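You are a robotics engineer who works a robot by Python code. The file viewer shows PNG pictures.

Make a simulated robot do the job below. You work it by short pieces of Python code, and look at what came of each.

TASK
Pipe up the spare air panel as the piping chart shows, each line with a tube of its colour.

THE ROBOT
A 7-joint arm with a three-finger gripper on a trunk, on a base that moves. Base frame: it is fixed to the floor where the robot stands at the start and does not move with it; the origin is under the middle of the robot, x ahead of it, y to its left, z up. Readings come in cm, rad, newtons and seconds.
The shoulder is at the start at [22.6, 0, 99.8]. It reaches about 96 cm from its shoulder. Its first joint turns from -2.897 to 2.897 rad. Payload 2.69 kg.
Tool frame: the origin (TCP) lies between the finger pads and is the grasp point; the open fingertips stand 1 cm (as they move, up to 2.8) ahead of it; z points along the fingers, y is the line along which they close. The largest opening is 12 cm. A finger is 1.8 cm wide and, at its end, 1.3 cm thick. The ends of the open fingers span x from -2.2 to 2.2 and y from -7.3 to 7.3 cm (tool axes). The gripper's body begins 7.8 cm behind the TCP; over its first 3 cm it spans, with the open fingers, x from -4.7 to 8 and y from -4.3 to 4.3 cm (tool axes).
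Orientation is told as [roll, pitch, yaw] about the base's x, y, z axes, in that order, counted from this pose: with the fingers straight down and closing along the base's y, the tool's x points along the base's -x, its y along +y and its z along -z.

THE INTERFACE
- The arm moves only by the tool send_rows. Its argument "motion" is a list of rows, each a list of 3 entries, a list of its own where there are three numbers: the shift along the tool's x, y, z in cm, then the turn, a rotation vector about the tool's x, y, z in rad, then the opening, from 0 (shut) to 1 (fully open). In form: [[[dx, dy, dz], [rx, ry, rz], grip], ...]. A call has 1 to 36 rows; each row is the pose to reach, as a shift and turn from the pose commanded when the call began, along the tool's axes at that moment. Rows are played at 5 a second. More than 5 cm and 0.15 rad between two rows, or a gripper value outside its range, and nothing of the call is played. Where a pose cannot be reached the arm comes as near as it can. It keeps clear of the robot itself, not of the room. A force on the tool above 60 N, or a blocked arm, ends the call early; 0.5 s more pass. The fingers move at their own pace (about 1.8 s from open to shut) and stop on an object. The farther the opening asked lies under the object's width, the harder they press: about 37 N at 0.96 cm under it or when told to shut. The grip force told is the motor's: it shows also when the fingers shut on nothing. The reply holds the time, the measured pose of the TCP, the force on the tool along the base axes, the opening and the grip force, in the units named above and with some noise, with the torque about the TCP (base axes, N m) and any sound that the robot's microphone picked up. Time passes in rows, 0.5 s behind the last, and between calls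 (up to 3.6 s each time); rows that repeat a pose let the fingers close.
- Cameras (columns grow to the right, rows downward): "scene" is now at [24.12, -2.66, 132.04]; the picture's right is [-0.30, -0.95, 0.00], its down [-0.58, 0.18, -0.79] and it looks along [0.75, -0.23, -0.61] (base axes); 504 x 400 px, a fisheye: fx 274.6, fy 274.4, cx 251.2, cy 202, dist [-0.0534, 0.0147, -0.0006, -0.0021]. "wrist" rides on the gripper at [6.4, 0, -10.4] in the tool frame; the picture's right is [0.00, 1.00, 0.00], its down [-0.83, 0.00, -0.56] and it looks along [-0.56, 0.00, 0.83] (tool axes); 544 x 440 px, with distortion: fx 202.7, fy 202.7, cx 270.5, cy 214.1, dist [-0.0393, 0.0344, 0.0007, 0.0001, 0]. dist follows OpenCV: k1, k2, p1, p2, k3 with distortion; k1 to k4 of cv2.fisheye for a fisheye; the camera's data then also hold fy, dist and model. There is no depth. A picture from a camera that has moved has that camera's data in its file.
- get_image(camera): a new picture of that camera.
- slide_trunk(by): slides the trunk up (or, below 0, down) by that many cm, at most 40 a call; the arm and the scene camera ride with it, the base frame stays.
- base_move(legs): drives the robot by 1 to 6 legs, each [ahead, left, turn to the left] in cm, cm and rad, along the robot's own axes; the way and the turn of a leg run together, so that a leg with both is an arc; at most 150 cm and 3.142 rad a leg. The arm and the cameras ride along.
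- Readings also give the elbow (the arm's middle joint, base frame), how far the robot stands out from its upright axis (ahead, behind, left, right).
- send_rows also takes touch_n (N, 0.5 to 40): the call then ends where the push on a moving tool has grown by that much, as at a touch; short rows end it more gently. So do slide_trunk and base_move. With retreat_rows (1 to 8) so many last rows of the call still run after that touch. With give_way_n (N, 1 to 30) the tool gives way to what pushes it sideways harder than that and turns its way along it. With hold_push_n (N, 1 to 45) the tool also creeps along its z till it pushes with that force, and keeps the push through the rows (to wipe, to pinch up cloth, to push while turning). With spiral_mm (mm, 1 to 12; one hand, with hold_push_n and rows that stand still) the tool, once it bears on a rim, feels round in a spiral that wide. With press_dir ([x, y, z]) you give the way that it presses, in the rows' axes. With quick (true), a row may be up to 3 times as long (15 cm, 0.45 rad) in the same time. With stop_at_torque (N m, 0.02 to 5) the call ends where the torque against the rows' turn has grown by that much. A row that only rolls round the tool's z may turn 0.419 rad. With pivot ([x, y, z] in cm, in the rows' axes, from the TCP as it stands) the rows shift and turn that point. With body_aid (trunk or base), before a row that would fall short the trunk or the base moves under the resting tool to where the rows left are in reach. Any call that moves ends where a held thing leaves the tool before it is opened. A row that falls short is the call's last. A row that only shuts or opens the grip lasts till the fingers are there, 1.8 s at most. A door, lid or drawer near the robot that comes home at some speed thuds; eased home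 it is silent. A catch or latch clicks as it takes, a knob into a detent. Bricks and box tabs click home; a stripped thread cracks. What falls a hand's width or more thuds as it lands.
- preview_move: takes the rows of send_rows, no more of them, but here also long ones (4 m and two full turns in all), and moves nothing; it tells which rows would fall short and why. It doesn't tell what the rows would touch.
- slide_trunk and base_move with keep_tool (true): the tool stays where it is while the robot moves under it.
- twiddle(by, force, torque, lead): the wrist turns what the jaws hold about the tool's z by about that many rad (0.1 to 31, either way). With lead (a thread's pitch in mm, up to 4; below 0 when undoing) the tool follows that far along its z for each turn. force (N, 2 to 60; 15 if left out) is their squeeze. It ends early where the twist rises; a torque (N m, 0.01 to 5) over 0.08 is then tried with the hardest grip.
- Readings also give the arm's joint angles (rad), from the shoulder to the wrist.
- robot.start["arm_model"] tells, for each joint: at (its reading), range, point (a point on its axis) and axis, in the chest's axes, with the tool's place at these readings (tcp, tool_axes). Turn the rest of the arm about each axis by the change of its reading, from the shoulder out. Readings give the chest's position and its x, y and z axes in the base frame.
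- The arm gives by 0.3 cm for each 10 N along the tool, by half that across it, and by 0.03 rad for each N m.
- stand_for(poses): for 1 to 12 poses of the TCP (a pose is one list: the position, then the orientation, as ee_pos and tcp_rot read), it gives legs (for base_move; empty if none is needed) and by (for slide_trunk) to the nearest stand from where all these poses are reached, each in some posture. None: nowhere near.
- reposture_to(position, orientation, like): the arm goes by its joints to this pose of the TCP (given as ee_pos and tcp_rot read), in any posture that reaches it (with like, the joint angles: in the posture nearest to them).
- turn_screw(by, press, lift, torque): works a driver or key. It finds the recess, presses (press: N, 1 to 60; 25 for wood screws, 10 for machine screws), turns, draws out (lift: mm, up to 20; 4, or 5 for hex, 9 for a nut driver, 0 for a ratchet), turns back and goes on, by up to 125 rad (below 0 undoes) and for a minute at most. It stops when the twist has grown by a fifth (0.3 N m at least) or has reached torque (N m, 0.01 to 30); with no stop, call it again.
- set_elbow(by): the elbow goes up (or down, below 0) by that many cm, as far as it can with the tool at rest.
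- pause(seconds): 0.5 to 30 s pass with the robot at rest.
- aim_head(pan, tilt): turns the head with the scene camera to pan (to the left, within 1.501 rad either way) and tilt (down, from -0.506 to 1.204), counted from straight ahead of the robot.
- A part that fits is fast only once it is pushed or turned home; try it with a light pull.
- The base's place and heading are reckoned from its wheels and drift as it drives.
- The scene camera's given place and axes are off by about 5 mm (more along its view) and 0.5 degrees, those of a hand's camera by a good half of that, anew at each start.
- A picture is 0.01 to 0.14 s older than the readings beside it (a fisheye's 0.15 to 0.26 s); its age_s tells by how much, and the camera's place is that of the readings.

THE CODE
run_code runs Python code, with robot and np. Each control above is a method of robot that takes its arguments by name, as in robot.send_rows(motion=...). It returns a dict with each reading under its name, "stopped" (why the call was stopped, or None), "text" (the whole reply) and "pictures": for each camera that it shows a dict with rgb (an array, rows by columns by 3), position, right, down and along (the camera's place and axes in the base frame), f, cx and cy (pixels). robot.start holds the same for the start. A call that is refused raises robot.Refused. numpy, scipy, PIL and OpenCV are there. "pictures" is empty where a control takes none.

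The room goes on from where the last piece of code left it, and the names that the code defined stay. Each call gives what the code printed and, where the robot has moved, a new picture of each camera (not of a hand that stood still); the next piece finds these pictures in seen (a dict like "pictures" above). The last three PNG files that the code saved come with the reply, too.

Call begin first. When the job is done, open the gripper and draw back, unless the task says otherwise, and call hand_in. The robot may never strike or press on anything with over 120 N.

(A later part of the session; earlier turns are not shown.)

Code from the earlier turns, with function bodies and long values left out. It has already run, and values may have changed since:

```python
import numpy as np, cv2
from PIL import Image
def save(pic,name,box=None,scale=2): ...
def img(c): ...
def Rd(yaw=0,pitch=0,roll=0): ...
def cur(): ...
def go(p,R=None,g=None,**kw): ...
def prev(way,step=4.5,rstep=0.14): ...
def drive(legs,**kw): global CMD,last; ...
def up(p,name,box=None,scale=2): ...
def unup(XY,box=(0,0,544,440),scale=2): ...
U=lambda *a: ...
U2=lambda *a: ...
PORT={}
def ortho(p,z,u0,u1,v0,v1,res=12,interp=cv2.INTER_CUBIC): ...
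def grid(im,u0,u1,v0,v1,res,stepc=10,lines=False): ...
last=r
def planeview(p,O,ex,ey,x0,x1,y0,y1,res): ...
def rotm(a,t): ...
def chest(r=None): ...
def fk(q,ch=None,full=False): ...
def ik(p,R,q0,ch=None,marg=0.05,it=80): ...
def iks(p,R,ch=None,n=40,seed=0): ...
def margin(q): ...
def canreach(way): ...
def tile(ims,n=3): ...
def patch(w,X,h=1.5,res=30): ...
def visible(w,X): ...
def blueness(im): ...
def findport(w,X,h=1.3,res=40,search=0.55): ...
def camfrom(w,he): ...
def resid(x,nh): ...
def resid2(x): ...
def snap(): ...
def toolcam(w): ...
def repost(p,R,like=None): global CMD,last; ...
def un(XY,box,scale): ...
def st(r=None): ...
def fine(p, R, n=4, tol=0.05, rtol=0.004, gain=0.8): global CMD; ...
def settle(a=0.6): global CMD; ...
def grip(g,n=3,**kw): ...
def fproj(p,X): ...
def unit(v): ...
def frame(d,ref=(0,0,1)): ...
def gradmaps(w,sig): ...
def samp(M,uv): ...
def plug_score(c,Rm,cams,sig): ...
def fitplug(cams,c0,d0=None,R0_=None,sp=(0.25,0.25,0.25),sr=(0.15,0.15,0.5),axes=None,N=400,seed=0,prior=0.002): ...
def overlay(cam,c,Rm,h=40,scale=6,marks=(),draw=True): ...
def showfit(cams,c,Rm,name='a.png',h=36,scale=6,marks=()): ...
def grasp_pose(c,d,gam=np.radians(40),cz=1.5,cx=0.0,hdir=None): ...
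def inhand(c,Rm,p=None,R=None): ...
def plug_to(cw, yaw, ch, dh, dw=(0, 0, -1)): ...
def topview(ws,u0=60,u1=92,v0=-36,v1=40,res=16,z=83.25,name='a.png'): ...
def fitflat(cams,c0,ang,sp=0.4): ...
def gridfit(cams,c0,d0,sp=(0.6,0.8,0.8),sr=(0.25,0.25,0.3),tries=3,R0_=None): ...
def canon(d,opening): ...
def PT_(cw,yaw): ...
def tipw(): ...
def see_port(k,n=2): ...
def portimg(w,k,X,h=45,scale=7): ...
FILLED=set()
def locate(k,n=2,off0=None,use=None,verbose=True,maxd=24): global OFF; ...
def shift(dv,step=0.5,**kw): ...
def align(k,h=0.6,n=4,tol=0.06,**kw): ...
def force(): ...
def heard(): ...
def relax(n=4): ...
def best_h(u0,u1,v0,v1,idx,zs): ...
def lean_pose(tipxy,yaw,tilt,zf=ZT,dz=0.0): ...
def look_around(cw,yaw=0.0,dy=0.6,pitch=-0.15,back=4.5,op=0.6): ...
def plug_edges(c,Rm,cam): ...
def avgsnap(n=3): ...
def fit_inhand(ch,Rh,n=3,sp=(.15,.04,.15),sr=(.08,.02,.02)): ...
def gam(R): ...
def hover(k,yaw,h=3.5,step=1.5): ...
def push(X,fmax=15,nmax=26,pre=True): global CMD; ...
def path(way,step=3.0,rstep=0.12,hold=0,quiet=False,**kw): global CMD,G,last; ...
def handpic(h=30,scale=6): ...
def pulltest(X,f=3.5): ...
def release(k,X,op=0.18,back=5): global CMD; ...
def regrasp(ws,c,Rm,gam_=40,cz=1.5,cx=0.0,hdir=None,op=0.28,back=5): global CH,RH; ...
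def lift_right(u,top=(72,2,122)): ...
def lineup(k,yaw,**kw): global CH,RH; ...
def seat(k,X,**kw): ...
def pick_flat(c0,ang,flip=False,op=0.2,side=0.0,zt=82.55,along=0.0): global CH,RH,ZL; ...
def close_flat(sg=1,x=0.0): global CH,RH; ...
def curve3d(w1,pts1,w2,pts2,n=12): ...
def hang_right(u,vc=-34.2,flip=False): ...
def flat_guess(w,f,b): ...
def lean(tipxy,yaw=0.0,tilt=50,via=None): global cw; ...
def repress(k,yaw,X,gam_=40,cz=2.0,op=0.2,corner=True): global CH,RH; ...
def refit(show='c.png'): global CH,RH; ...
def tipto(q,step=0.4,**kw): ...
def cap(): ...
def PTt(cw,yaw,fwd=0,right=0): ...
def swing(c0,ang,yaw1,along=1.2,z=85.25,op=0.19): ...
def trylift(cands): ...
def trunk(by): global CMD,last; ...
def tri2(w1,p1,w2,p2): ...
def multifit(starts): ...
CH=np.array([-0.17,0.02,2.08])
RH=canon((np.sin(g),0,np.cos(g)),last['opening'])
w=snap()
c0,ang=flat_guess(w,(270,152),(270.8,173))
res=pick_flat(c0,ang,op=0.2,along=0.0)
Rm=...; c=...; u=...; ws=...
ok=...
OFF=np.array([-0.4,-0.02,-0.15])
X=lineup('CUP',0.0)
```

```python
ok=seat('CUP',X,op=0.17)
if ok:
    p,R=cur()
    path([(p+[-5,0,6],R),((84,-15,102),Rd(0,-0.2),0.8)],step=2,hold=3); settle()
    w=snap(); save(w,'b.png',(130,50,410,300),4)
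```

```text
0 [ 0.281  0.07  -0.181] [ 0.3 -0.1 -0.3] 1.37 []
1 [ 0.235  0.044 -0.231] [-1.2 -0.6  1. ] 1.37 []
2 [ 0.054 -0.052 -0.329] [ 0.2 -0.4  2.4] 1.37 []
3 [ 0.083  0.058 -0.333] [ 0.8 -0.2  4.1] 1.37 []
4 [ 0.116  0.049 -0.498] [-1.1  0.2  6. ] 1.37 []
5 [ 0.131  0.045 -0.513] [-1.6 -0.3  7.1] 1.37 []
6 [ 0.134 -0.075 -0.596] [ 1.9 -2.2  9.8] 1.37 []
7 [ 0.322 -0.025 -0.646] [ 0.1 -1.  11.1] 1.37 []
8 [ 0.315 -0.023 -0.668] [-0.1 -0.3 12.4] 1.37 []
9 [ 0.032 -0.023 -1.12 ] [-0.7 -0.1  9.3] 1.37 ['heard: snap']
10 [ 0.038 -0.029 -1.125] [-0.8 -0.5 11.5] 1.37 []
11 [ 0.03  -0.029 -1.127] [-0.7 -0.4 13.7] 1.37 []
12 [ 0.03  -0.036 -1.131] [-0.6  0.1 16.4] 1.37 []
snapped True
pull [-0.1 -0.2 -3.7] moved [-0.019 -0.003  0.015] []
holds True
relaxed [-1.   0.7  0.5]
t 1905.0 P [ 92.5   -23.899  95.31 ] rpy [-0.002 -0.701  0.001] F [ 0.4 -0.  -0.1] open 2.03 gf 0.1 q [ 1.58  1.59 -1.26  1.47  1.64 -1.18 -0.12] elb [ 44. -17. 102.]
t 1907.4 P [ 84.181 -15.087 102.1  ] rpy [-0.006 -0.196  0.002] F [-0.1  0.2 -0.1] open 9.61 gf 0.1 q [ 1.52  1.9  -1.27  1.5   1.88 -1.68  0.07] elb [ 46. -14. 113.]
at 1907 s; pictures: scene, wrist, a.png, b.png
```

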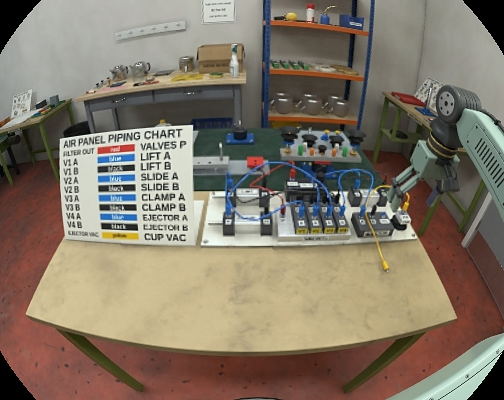

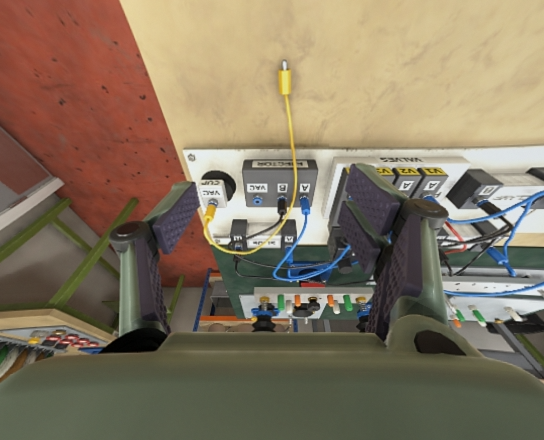

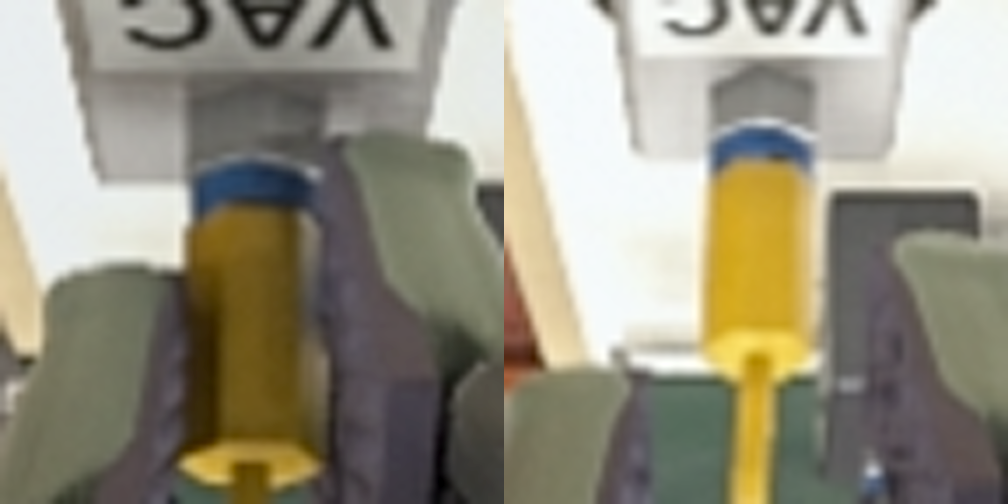

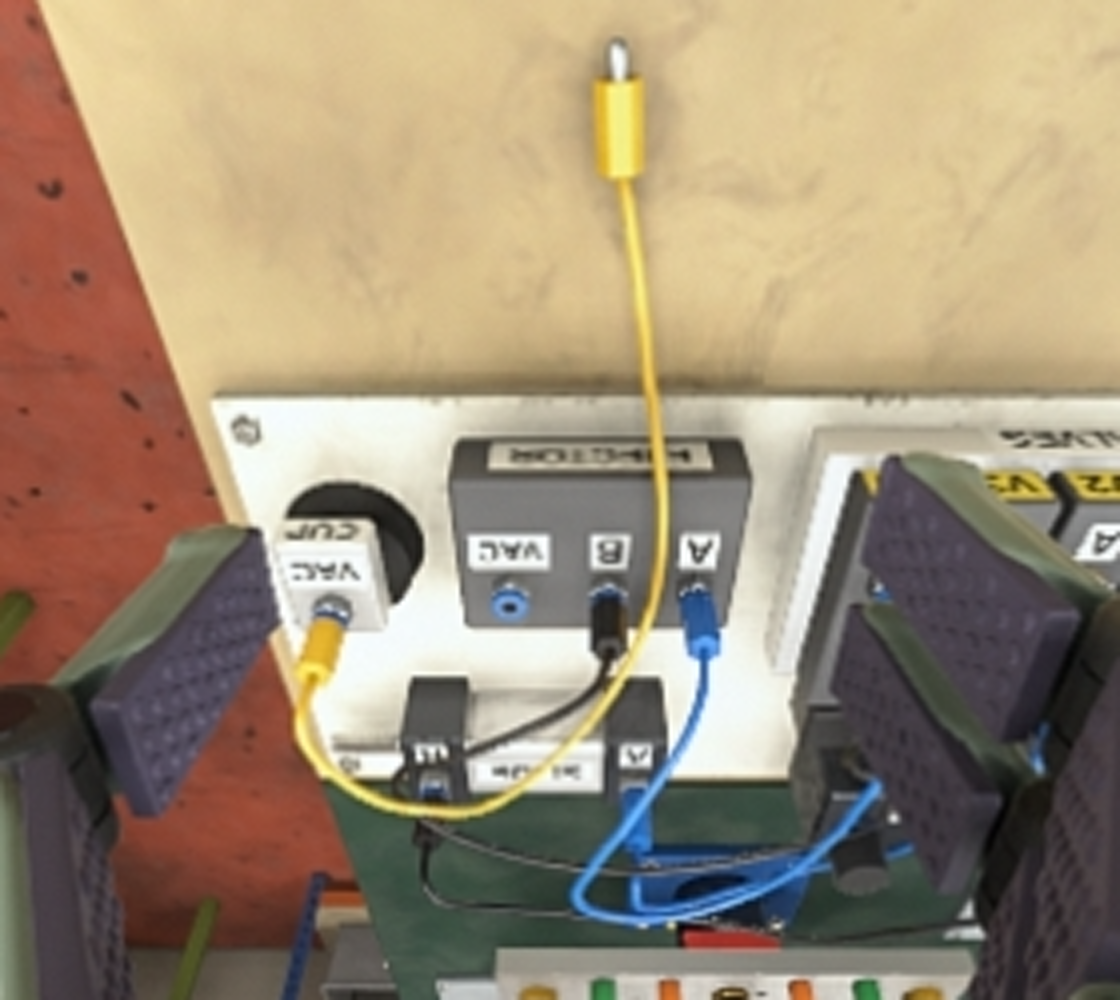

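```python
bx=(130,50,410,300)
c0,ang=flat_guess(w,un((618,80),bx,4),un((619,178),bx,4))
res=pick_flat(c0,ang,op=0.2,along=-0.3)
if res and 1.1<last['opening']<1.5:
    Image.open('a.png').save('d.png')
    out=lean((86.5,-12.0),0.05,via=[((84.5,-12.4,87.5),Rd(0.05,-0.5))])
    if out: ws,c,Rm=out
```

```text
guess [ 81.724 -13.594  83.2  ] -3.065620076217245
plug [ 81.62  -13.454  83.148] [-0.993 -0.115 -0.001] 0.234
plug [ 81.674 -13.463  83.145] [-0.994 -0.113 -0.001] 0.217
t 1912.7 P [ 81.933 -13.354  84.76 ] rpy [-0.002 -0.002  0.111] F [ 0.3 -0.7 -0.1] open 2.41 gf 0.1 q [ 1.52  1.72 -1.5   1.68  1.72 -1.62  0.05] elb [ 46. -16. 106.]
   > stopped in row 12: the force on the tool changed by as much as was asked; the commanded pose now lies on the row's line, as far along as the tool got
down at [ 81.933 -13.354  84.76 ] expected [ 81.972 -13.429  84.77 ] touched True
t 1914.6 P [ 81.933 -13.301  84.77 ] rpy [ 0.008 -0.003  0.113] F [ 0.   0.1 -0. ] open 1.39 gf 37.2 q [ 1.52  1.72 -1.5   1.67  1.73 -1.62  0.05] elb [ 46. -16. 106.]
in hand [0.381 0.03  1.655] [ 1.    -0.017 -0.006] 0.225
t 1921.6 P [ 86.697 -11.968  85.39 ] rpy [ 0.008 -0.876  0.042] F [ 0.4  0.5 -0.2] open 1.39 gf 37.2 q [ 1.87  1.32 -1.41  2.07  1.32 -0.96  0.13] elb [ 33. -15.  92.]
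   > stopped in row 9: the force on the tool changed by as much as was asked; the commanded pose now lies on the row's line, as far along as the tool got
set at [ 86.697 -11.968  85.39 ] planned [ 86.707 -11.988  85.644] True
leaning [ 86.426 -11.595  83.823] [-0.819 -0.162 -0.551] incl 33.0 0.218 tip z 82.47651383142069
at 1930 s; pictures: scene, wrist, d.png, b.png, c.png
```

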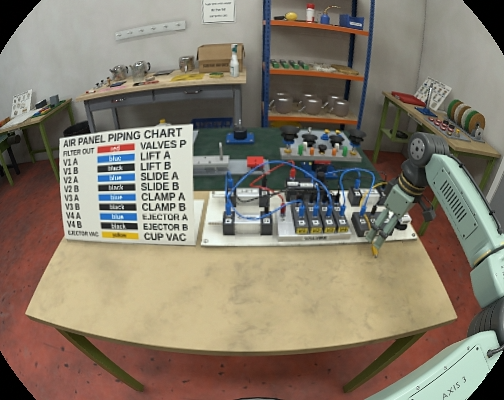

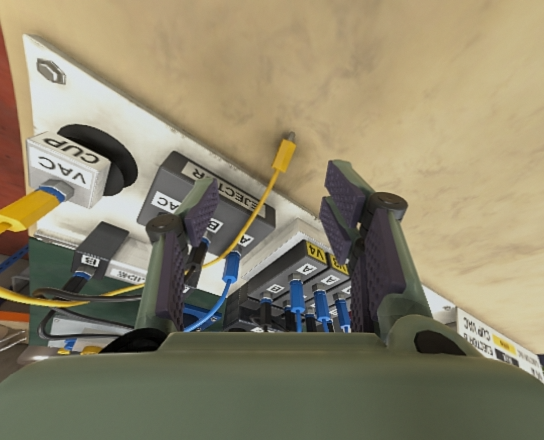

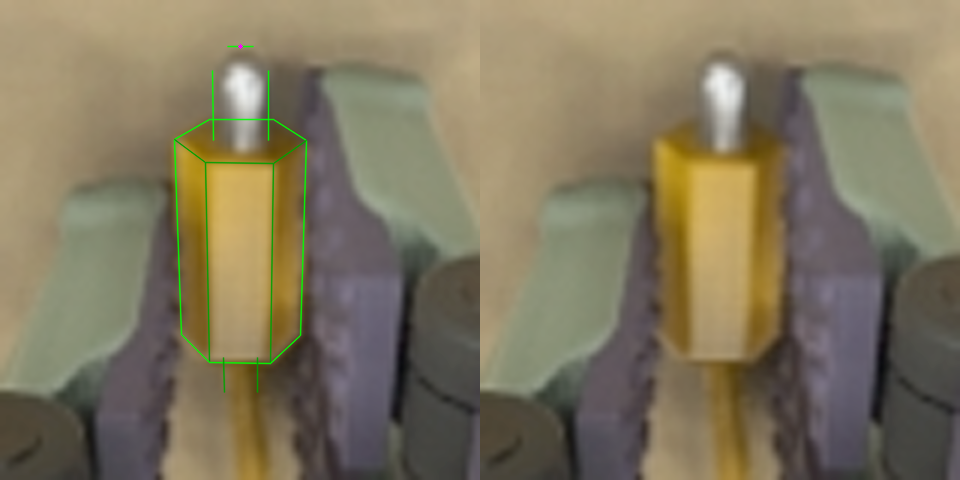

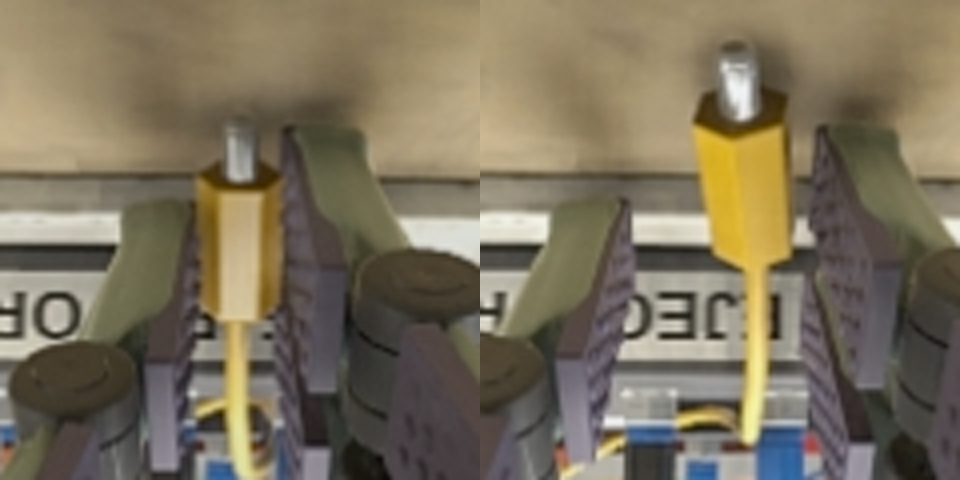

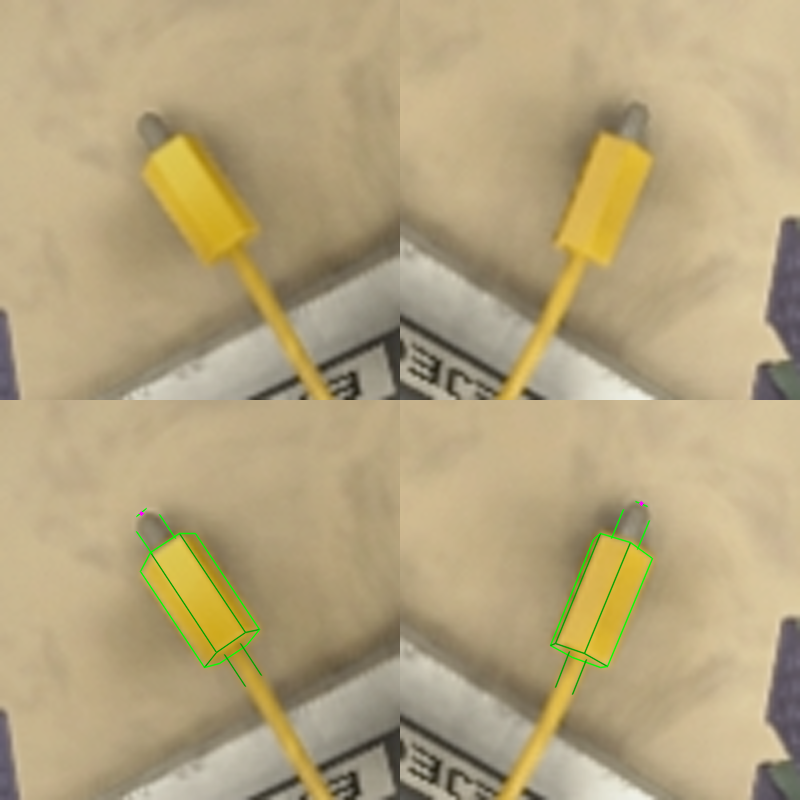

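```python
ok=regrasp(ws,c,Rm,gam_=47,cx=0.03,cz=1.8,op=0.2,back=4.5); print(ok)
if ok:
    p,R=cur()
    way=[(p+[-0.5,0,4],R),PT_((88,-12.5,98),0.1),PT_((90,-17,103),0.0),PT_((95,-17.2,99),0.0)]
    ok,t=canreach(way); print(t)
    if ok:
        path(way,step=1.3,rstep=0.08,hold=2,touch_n=5); s1=img('scene')
        Image.open('a.png').save('d.png')
        OFF=np.array([-0.42,-0.03,-0.16])
        r=go(*PT_(PORT['EJV']+OFF+[0,0,2.2+3.5],0.0),step=0.8,hold=2,touch_n=5); settle()
        s2=img('scene')
        Image.fromarray(np.concatenate([cv2.resize(s['rgb'][100:280,300:480],None,fx=5,fy=5,interpolation=cv2.INTER_CUBIC) for s in(s1,s2)],1)).save('b.png')
        fits=multifit([(gam(RH)-3,CH+[0.03,0,-0.08]),(gam(RH),CH)])
```

```text
refit [ 86.519 -11.596  83.852] [ 0.093 -0.001  0.029] [-0.819 -0.162 -0.551] 0.228
t 1933.8 P [ 86.902 -11.672  85.74 ] rpy [0.003 0.165 0.194] F [-0.1  0.5  0.7] open 2.36 gf 0.0 q [ 1.26  1.77 -1.59  1.42  1.77 -1.74 -0.04] elb [ 55. -13. 108.]
before closing [0.047 0.142 1.922] [ 0.733 -0.003  0.68 ]
t 1935.4 P [ 86.895 -11.653  85.74 ] rpy [-0.005  0.166  0.191] F [-0.2 -0.  -0.1] open 1.23 gf 36.4 q [ 1.26  1.78 -1.59  1.42  1.77 -1.74 -0.03] elb [ 55. -13. 108.]
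in hand [-0.063  0.03   1.969] 47.1 0.23
True
every row is in reach
t 1947.0 P [ 93.554 -17.068 100.47 ] rpy [-0.018 -0.818  0.016] F [ 0.2 -0.3 -0.4] open 1.23 gf 36.4 q [ 1.61  1.62 -1.21  1.67  1.58 -1.11  0.09] elb [ 42. -16. 104.]
t 1950.0 P [ 94.926 -16.921  94.64 ] rpy [-0.018 -0.818  0.016] F [-0.1 -0.2  0.2] open 1.23 gf 36.5 q [ 1.6   1.54 -1.29  1.7   1.48 -1.04  0.1 ] elb [ 43. -17. 101.]
[-0.048  0.03   1.908] 44.8 [0.705 0.011 0.709] 0.261
[-0.074  0.03   1.974] 46.3 [0.722 0.008 0.691] 0.26
at 1950 s; pictures: scene, wrist, d.png, b.png, c.png
```

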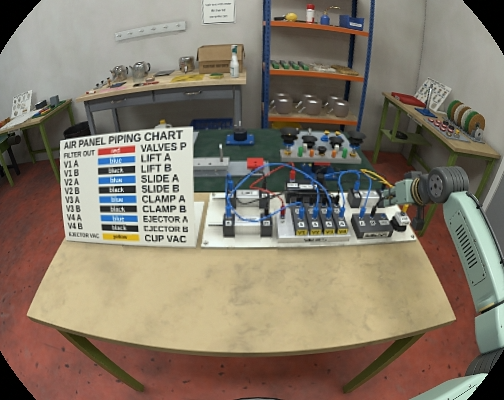

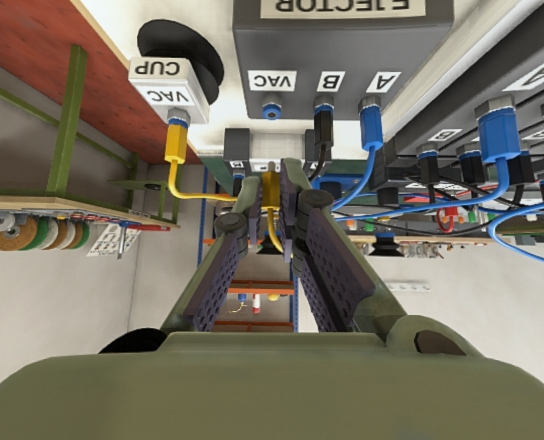

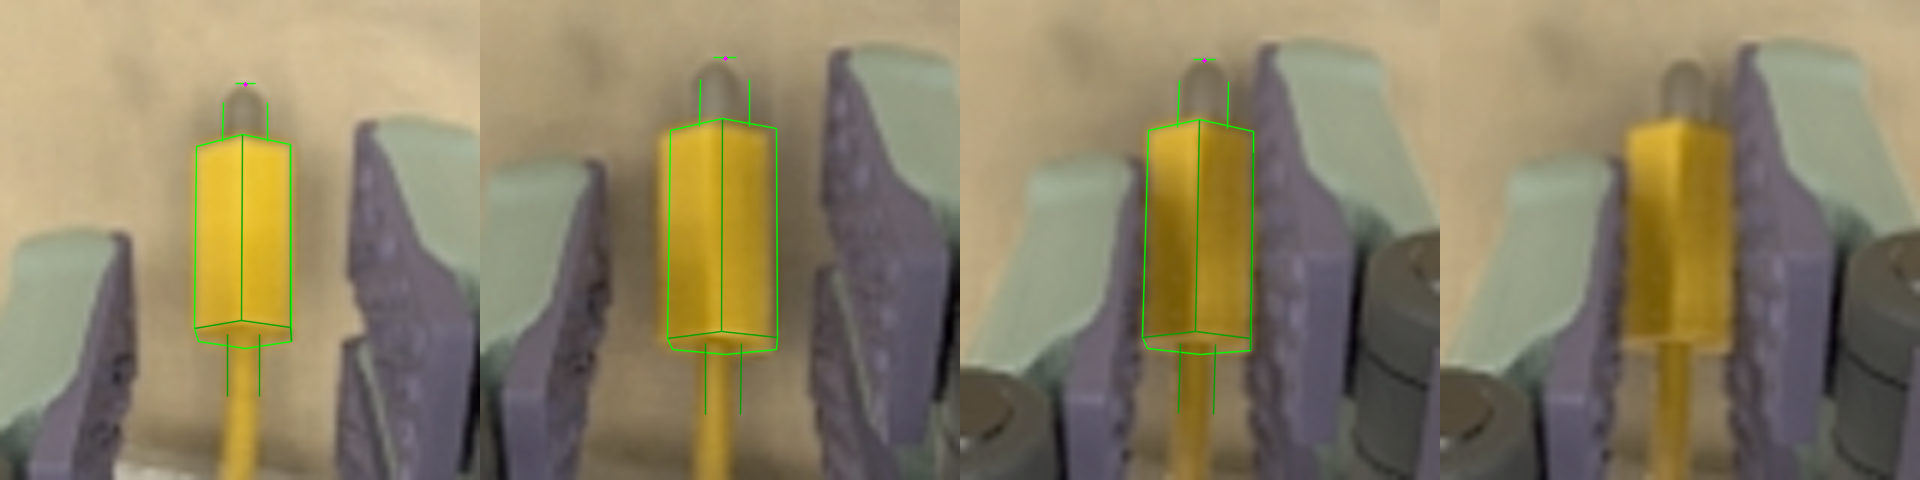

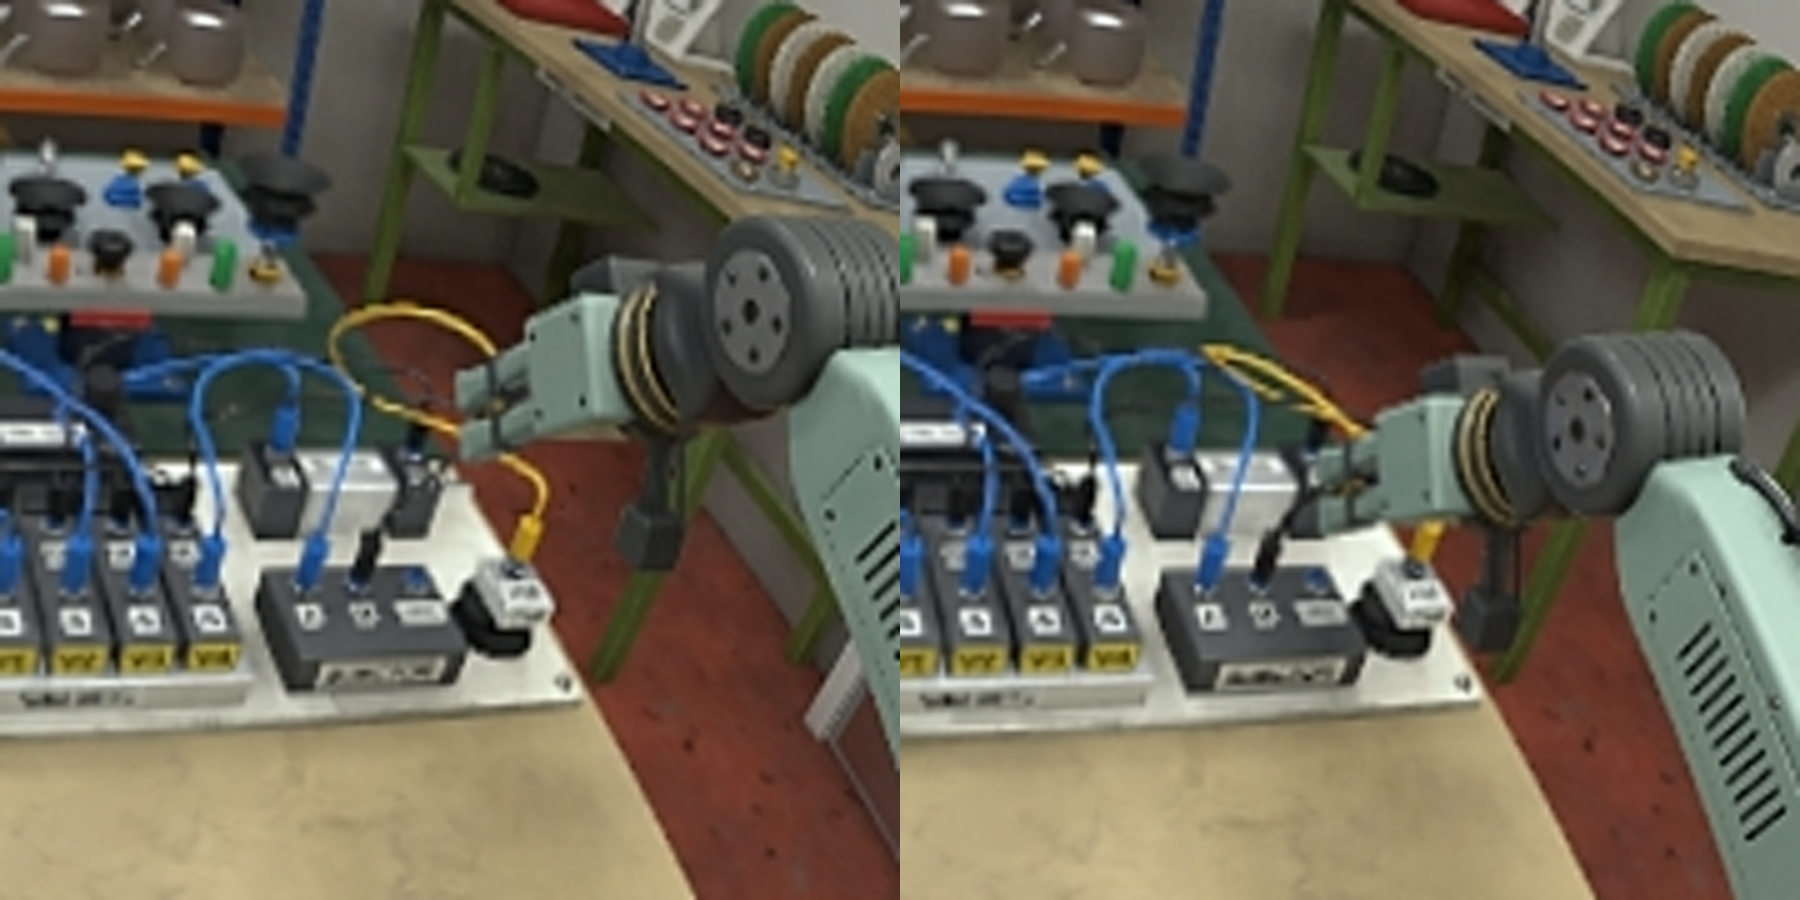

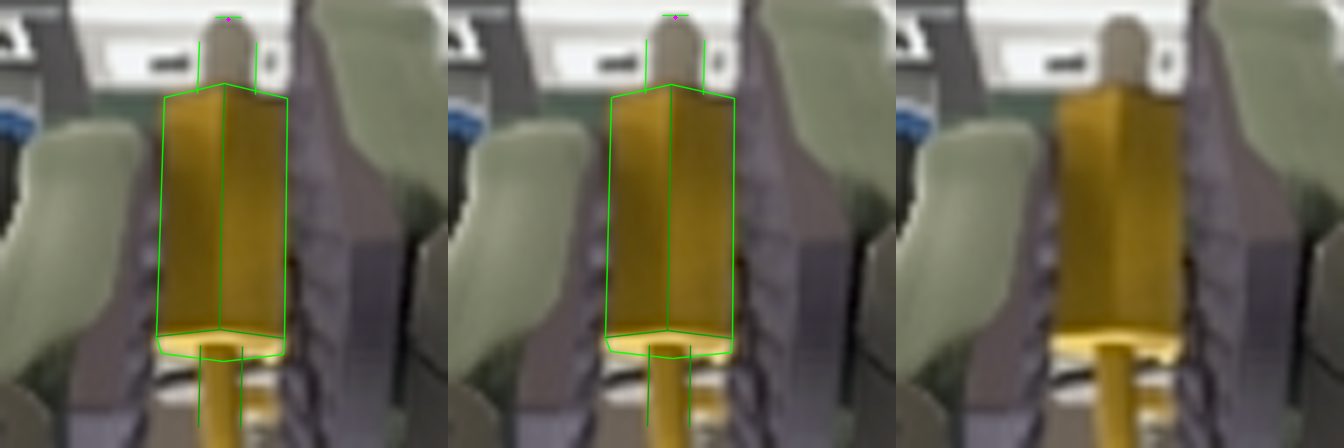

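```python
g=np.radians(46.3); CH=np.array([-0.065,0.03,1.96]); RH=canon((np.sin(g),0.006,np.cos(g)),last['opening'])
BIAS=0.24; hover('EJV',0.0)
X=lineup('EJV',0.0); print(X,CH,gam(RH))
Image.open('a.png').save('b.png')
ok=seat('EJV',X,op=0.16)
```

```text
t 1950.6 P [ 95.023 -17.001  94.68 ] rpy [-0.015 -0.811  0.007] F [ 0.1  0.4 -0.1] open 1.23 gf 36.6 q [ 1.59  1.54 -1.29  1.69  1.48 -1.05  0.11] elb [ 43. -16. 101.]
off [-0.383  0.078 -0.107] rot [0. 0. 0.] sd [0.245 0.015 0.177] {'EJV': [-0.0, -0.0]}
in hand [-0.077  0.027  1.979] 45.7 0.26 was [-0.065  0.03   1.96 ] 46.3
off [-0.445 -0.027 -0.22 ] rot [0. 0. 0.] sd [0.266 0.014 0.153] {'EJV': [0.0, 0.0]}
  tip error [ 0.142  0.051 -0.001]
off [-0.498  0.016 -0.322] rot [0. 0. 0.] sd [0.27  0.014 0.142] {'EJV': [-0.0, 0.0]}
  tip error [-0.141  0.025  0.007] axis [ 0.008 -0.004 -1.   ]
[ 96.276 -17.005  87.401] [-0.071  0.029  1.969] 46.0
0 [ 0.203 -0.09   0.119] [-1.8 -0.4  1.1] 1.23 []
1 [ 0.221  0.125 -0.044] [-0.8 -0.4  3. ] 1.23 []
2 [ 0.288  0.079 -0.221] [ 0.2 -0.7  3.8] 1.23 []
3 [ 0.196 -0.089 -0.198] [-0.4  0.   5. ] 1.23 []
4 [ 0.149  0.011 -0.306] [ 0.2 -0.4  6.5] 1.23 []
5 [ 0.159  0.015 -0.346] [-0.9 -0.3  7.6] 1.23 []
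6 [ 0.11   0.006 -0.482] [-1.7 -0.5  9.6] 1.23 []
7 [ 0.104  0.009 -0.51 ] [-2.1  0.1 10.9] 1.23 []
8 [ 0.195 -0.084 -0.66 ] [ 0.5 -0.1  9.8] 1.23 ['heard: snap']
9 [ 0.204 -0.015 -0.927] [ 0.2 -0.2 10. ] 1.23 []
10 [ 0.205 -0.018 -0.942] [ 1.1 -0.7 13. ] 1.23 []
11 [ 0.206 -0.011 -0.936] [ 0.8 -0.4 14.6] 1.23 []
12 [ 0.208 -0.018 -0.945] [ 3.2 -0.6 17.3] 1.23 []
snapped True
pull [-1.4  0.4 -5.7] moved [-0.013  0.007  0.029] []
holds True
relaxed [-1.5 -0.3  0. ]
t 1976.5 P [ 91.168 -16.993  93.33 ] rpy [-0.017 -0.812  0.009] F [-0.3  0.1  0.9] open 1.96 gf 0.1 q [ 1.7   1.48 -1.31  1.81  1.45 -1.04  0.11] elb [ 39. -16. 100.]
at 1976 s; pictures: scene, wrist, b.png, a.png
```

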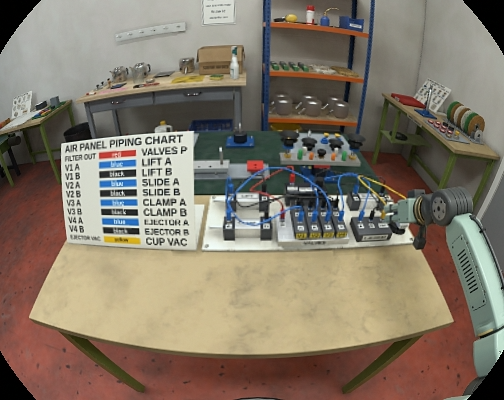

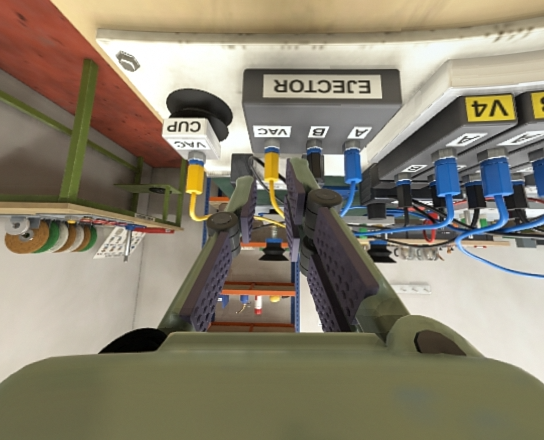

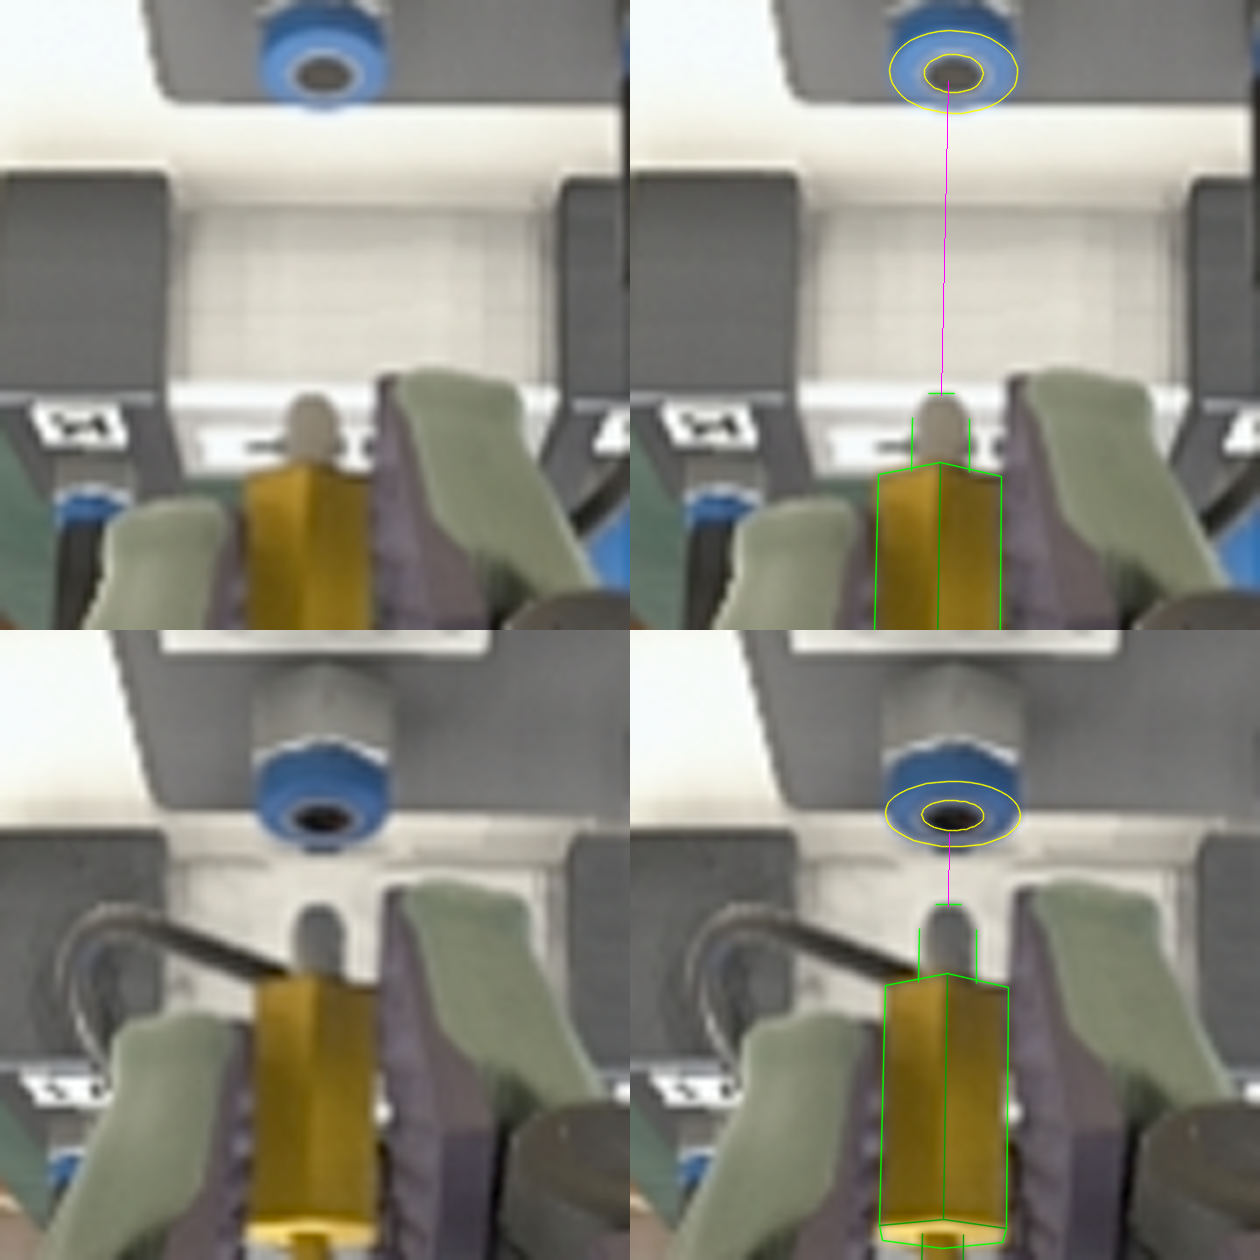

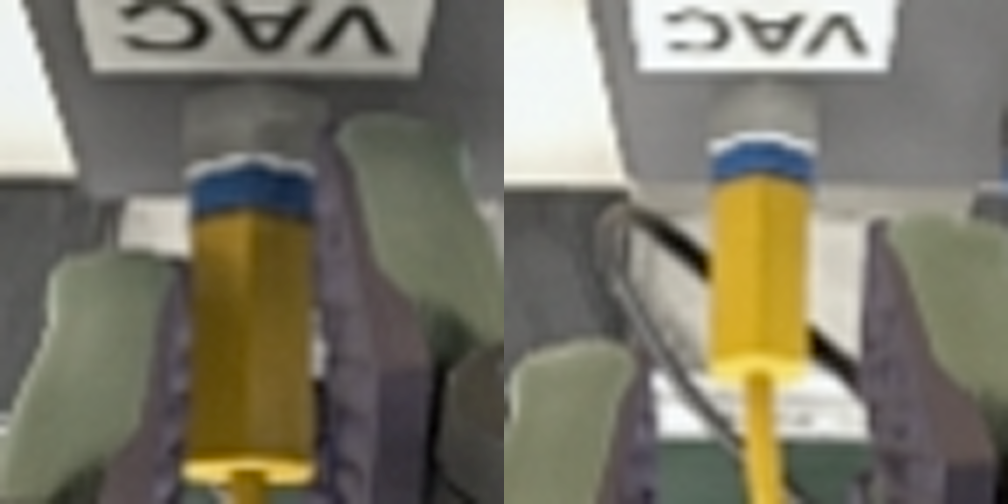

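```python
p,R=cur()
path([(p+[-6,0,3],R),((83,-17,96),Rd(0,-0.75),1.0)],step=1.5,hold=4,quiet=True)
views={}
for v in(-17,-3,8,20):
    way=[((84,v,95.5),Rd(0.0 if v<15 else 0.15,-0.72),1.0)]
    ok,t=canreach(way)
    if not ok: print(v,t); continue
    path(way,step=1.5,hold=4,quiet=True); settle(); views[v]=avgsnap(6)
def crop(w,X,h=26,scale=7):
    uv=fproj(w,X); x0=int(round(uv[0]))-h; y0=int(round(uv[1]))-h
    im=cv2.copyMakeBorder(w['rgb'],200,200,200,200,0)[y0+200:y0+200+2*h,x0+200:x0+200+2*h]
    im=cv2.resize(im,None,fx=scale,fy=scale,interpolation=cv2.INTER_CUBIC); im=(255*(im/255.)**0.7).astype('u1')
    return np.ascontiguousarray(im[::-1,::-1])
ims=[cv2.resize(np.ascontiguousarray(views[v]['rgb'][70:270,110:430][::-1,::-1]),None,fx=3,fy=3,interpolation=cv2.INTER_CUBIC) for v in views]
Image.fromarray(np.concatenate([np.concatenate(ims[2:][::-1],1),np.concatenate(ims[:2][::-1],1)],0)).save('b.png')
print(FILLED,len(FILLED),list(PORT))
```

```text
{'CLA', 'EJB', 'V3B', 'OUT', 'SLA', 'LFB', 'V1B', 'V4B', 'EJV', 'V1A', 'V4A', 'CUP', 'P', 'V3A', 'SLB', 'V2A', 'LFA', 'EJA', 'V2B', 'CLB'} 20 ['OUT', 'P', 'V1A', 'V1B', 'V2A', 'V2B', 'V3A', 'V3B', 'V4A', 'V4B', 'EJA', 'EJB', 'EJV', 'SLA', 'SLB', 'CLA', 'CLB', 'LFA', 'LFB', 'CUP']
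at 1988 s; pictures: scene, wrist, b.png
```

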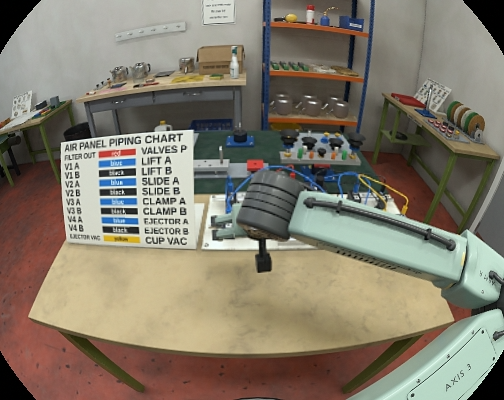

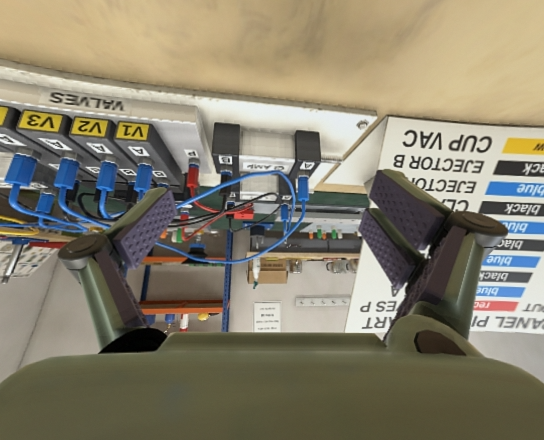

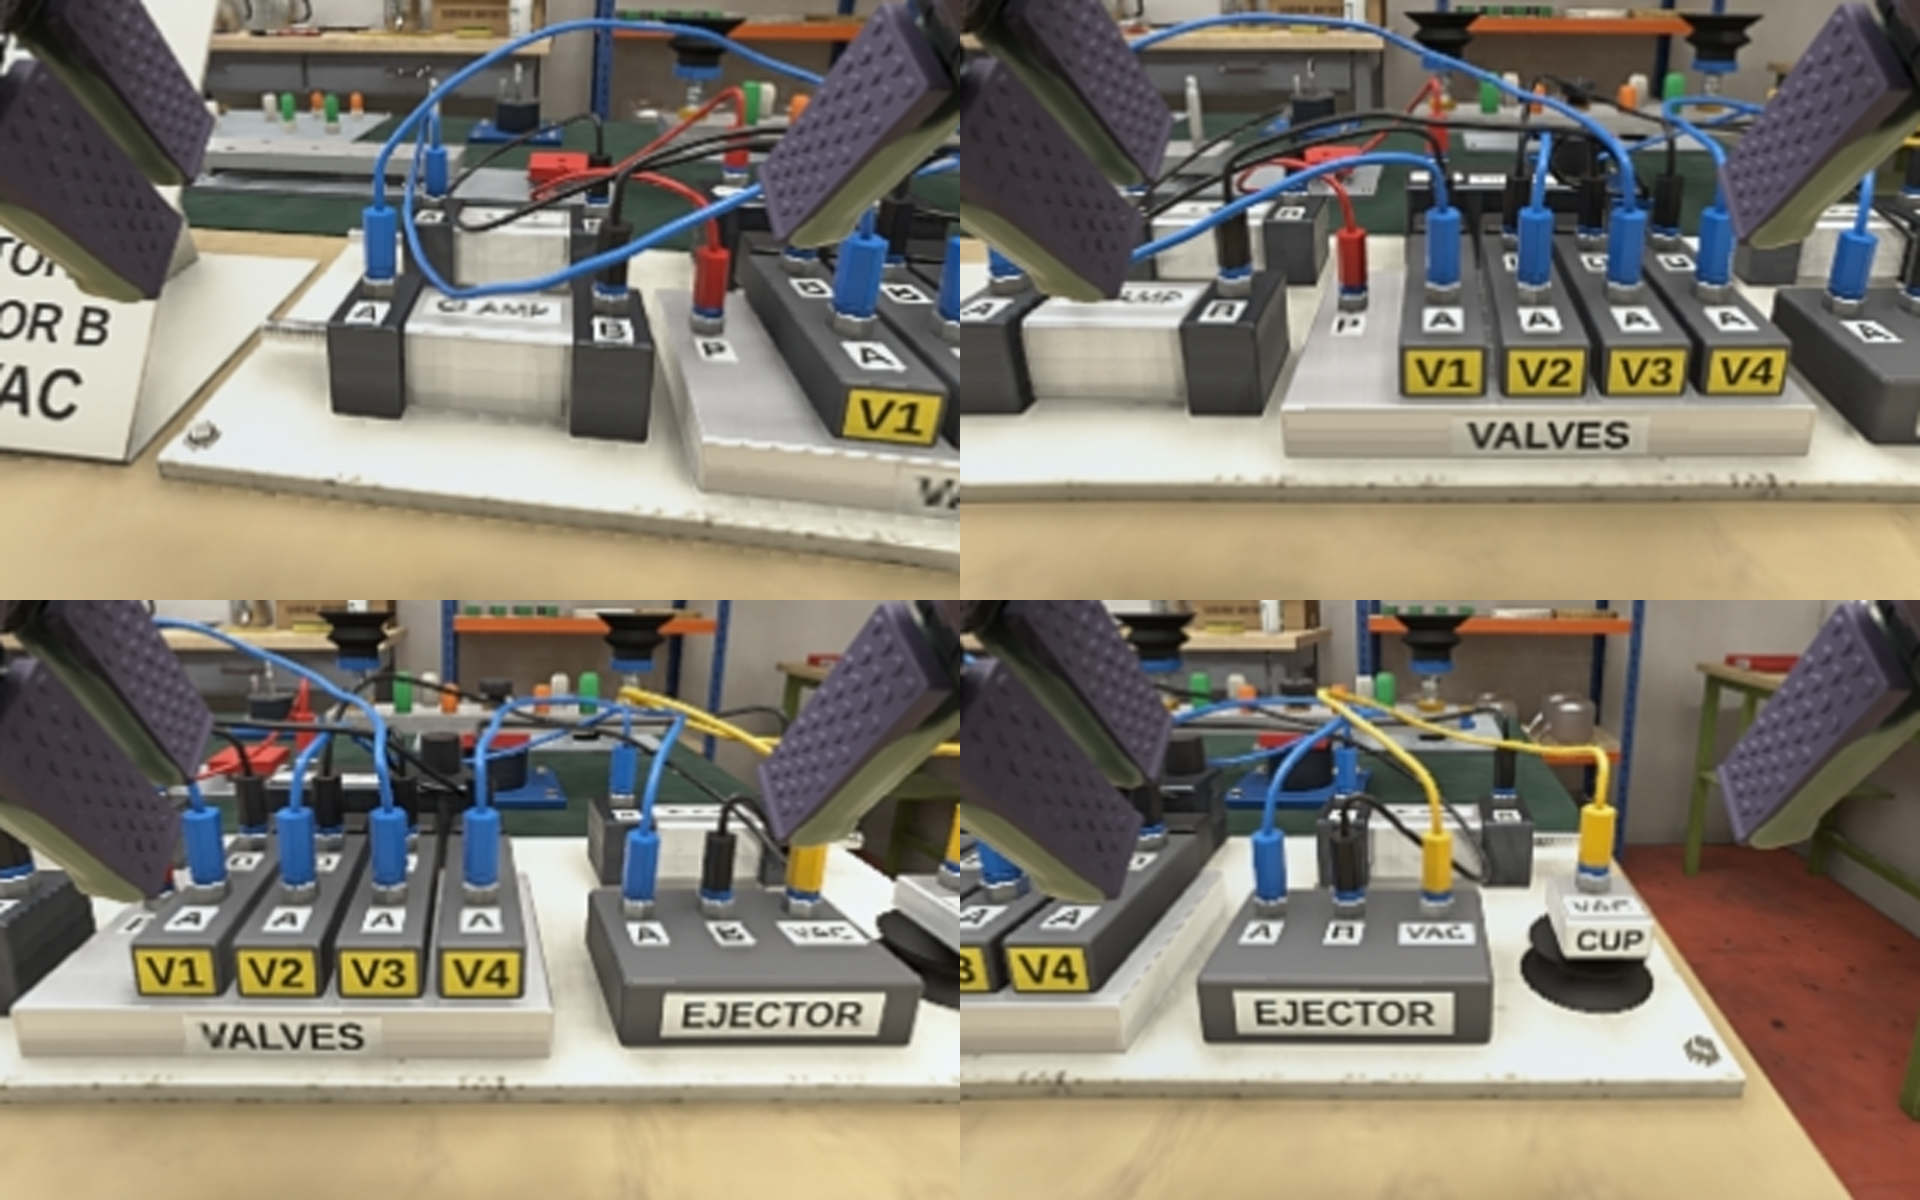

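```python
top={}
for v in(20,6,-6,-17):
    way=[((89,v,104),Rd(0.0 if v<15 else 0.15,-0.45),1.0)]
    if v==20: way=[((82,18,101),Rd(0.15,-0.6),1.0)]+way
    ok,t=canreach(way)
    if not ok: print(v,t); continue
    path(way,step=1.5,hold=4,quiet=True); settle(); top[v]=avgsnap(6)
ims=[cv2.resize(np.ascontiguousarray(top[v]['rgb'][60:260,110:430][::-1,::-1]),None,fx=3,fy=3,interpolation=cv2.INTER_CUBIC) for v in top]
Image.fromarray(np.concatenate([np.concatenate(ims[:2],1),np.concatenate(ims[2:],1)],0)).save('b.png')
src={'LFA':top[20],'LFB':top[20],'OUT':top[6],'V1B':top[6],'V2B':top[6],'V3B':top[-6],'V4B':top[-6],'SLA':top[-17],'SLB':top[-17],'P':views[8],
     'CLA':views[20],'CLB':views[8],'V1A':views[8],'V2A':views[8],'V3A':views[-3],'V4A':views[-3],'EJA':views[-17],'EJB':views[-17],'EJV':views[-17],'CUP':views[-17]}
cs=[]
for k,w in src.items():
    im=crop(w,PORT[k]+np.array([-0.42,0,0.5]),h=20,scale=8); cv2.putText(im,k,(5,25),0,0.9,(255,0,255),2); cs.append(im)
Image.fromarray(np.concatenate([np.concatenate(cs[i:i+5],1) for i in range(0,20,5)],0)).save('c.png')
s=img('scene'); save(s,'a.png',(55,120,205,255),7)
```

```text
at 1999 s; pictures: scene, wrist, b.png, c.png, a.png
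```

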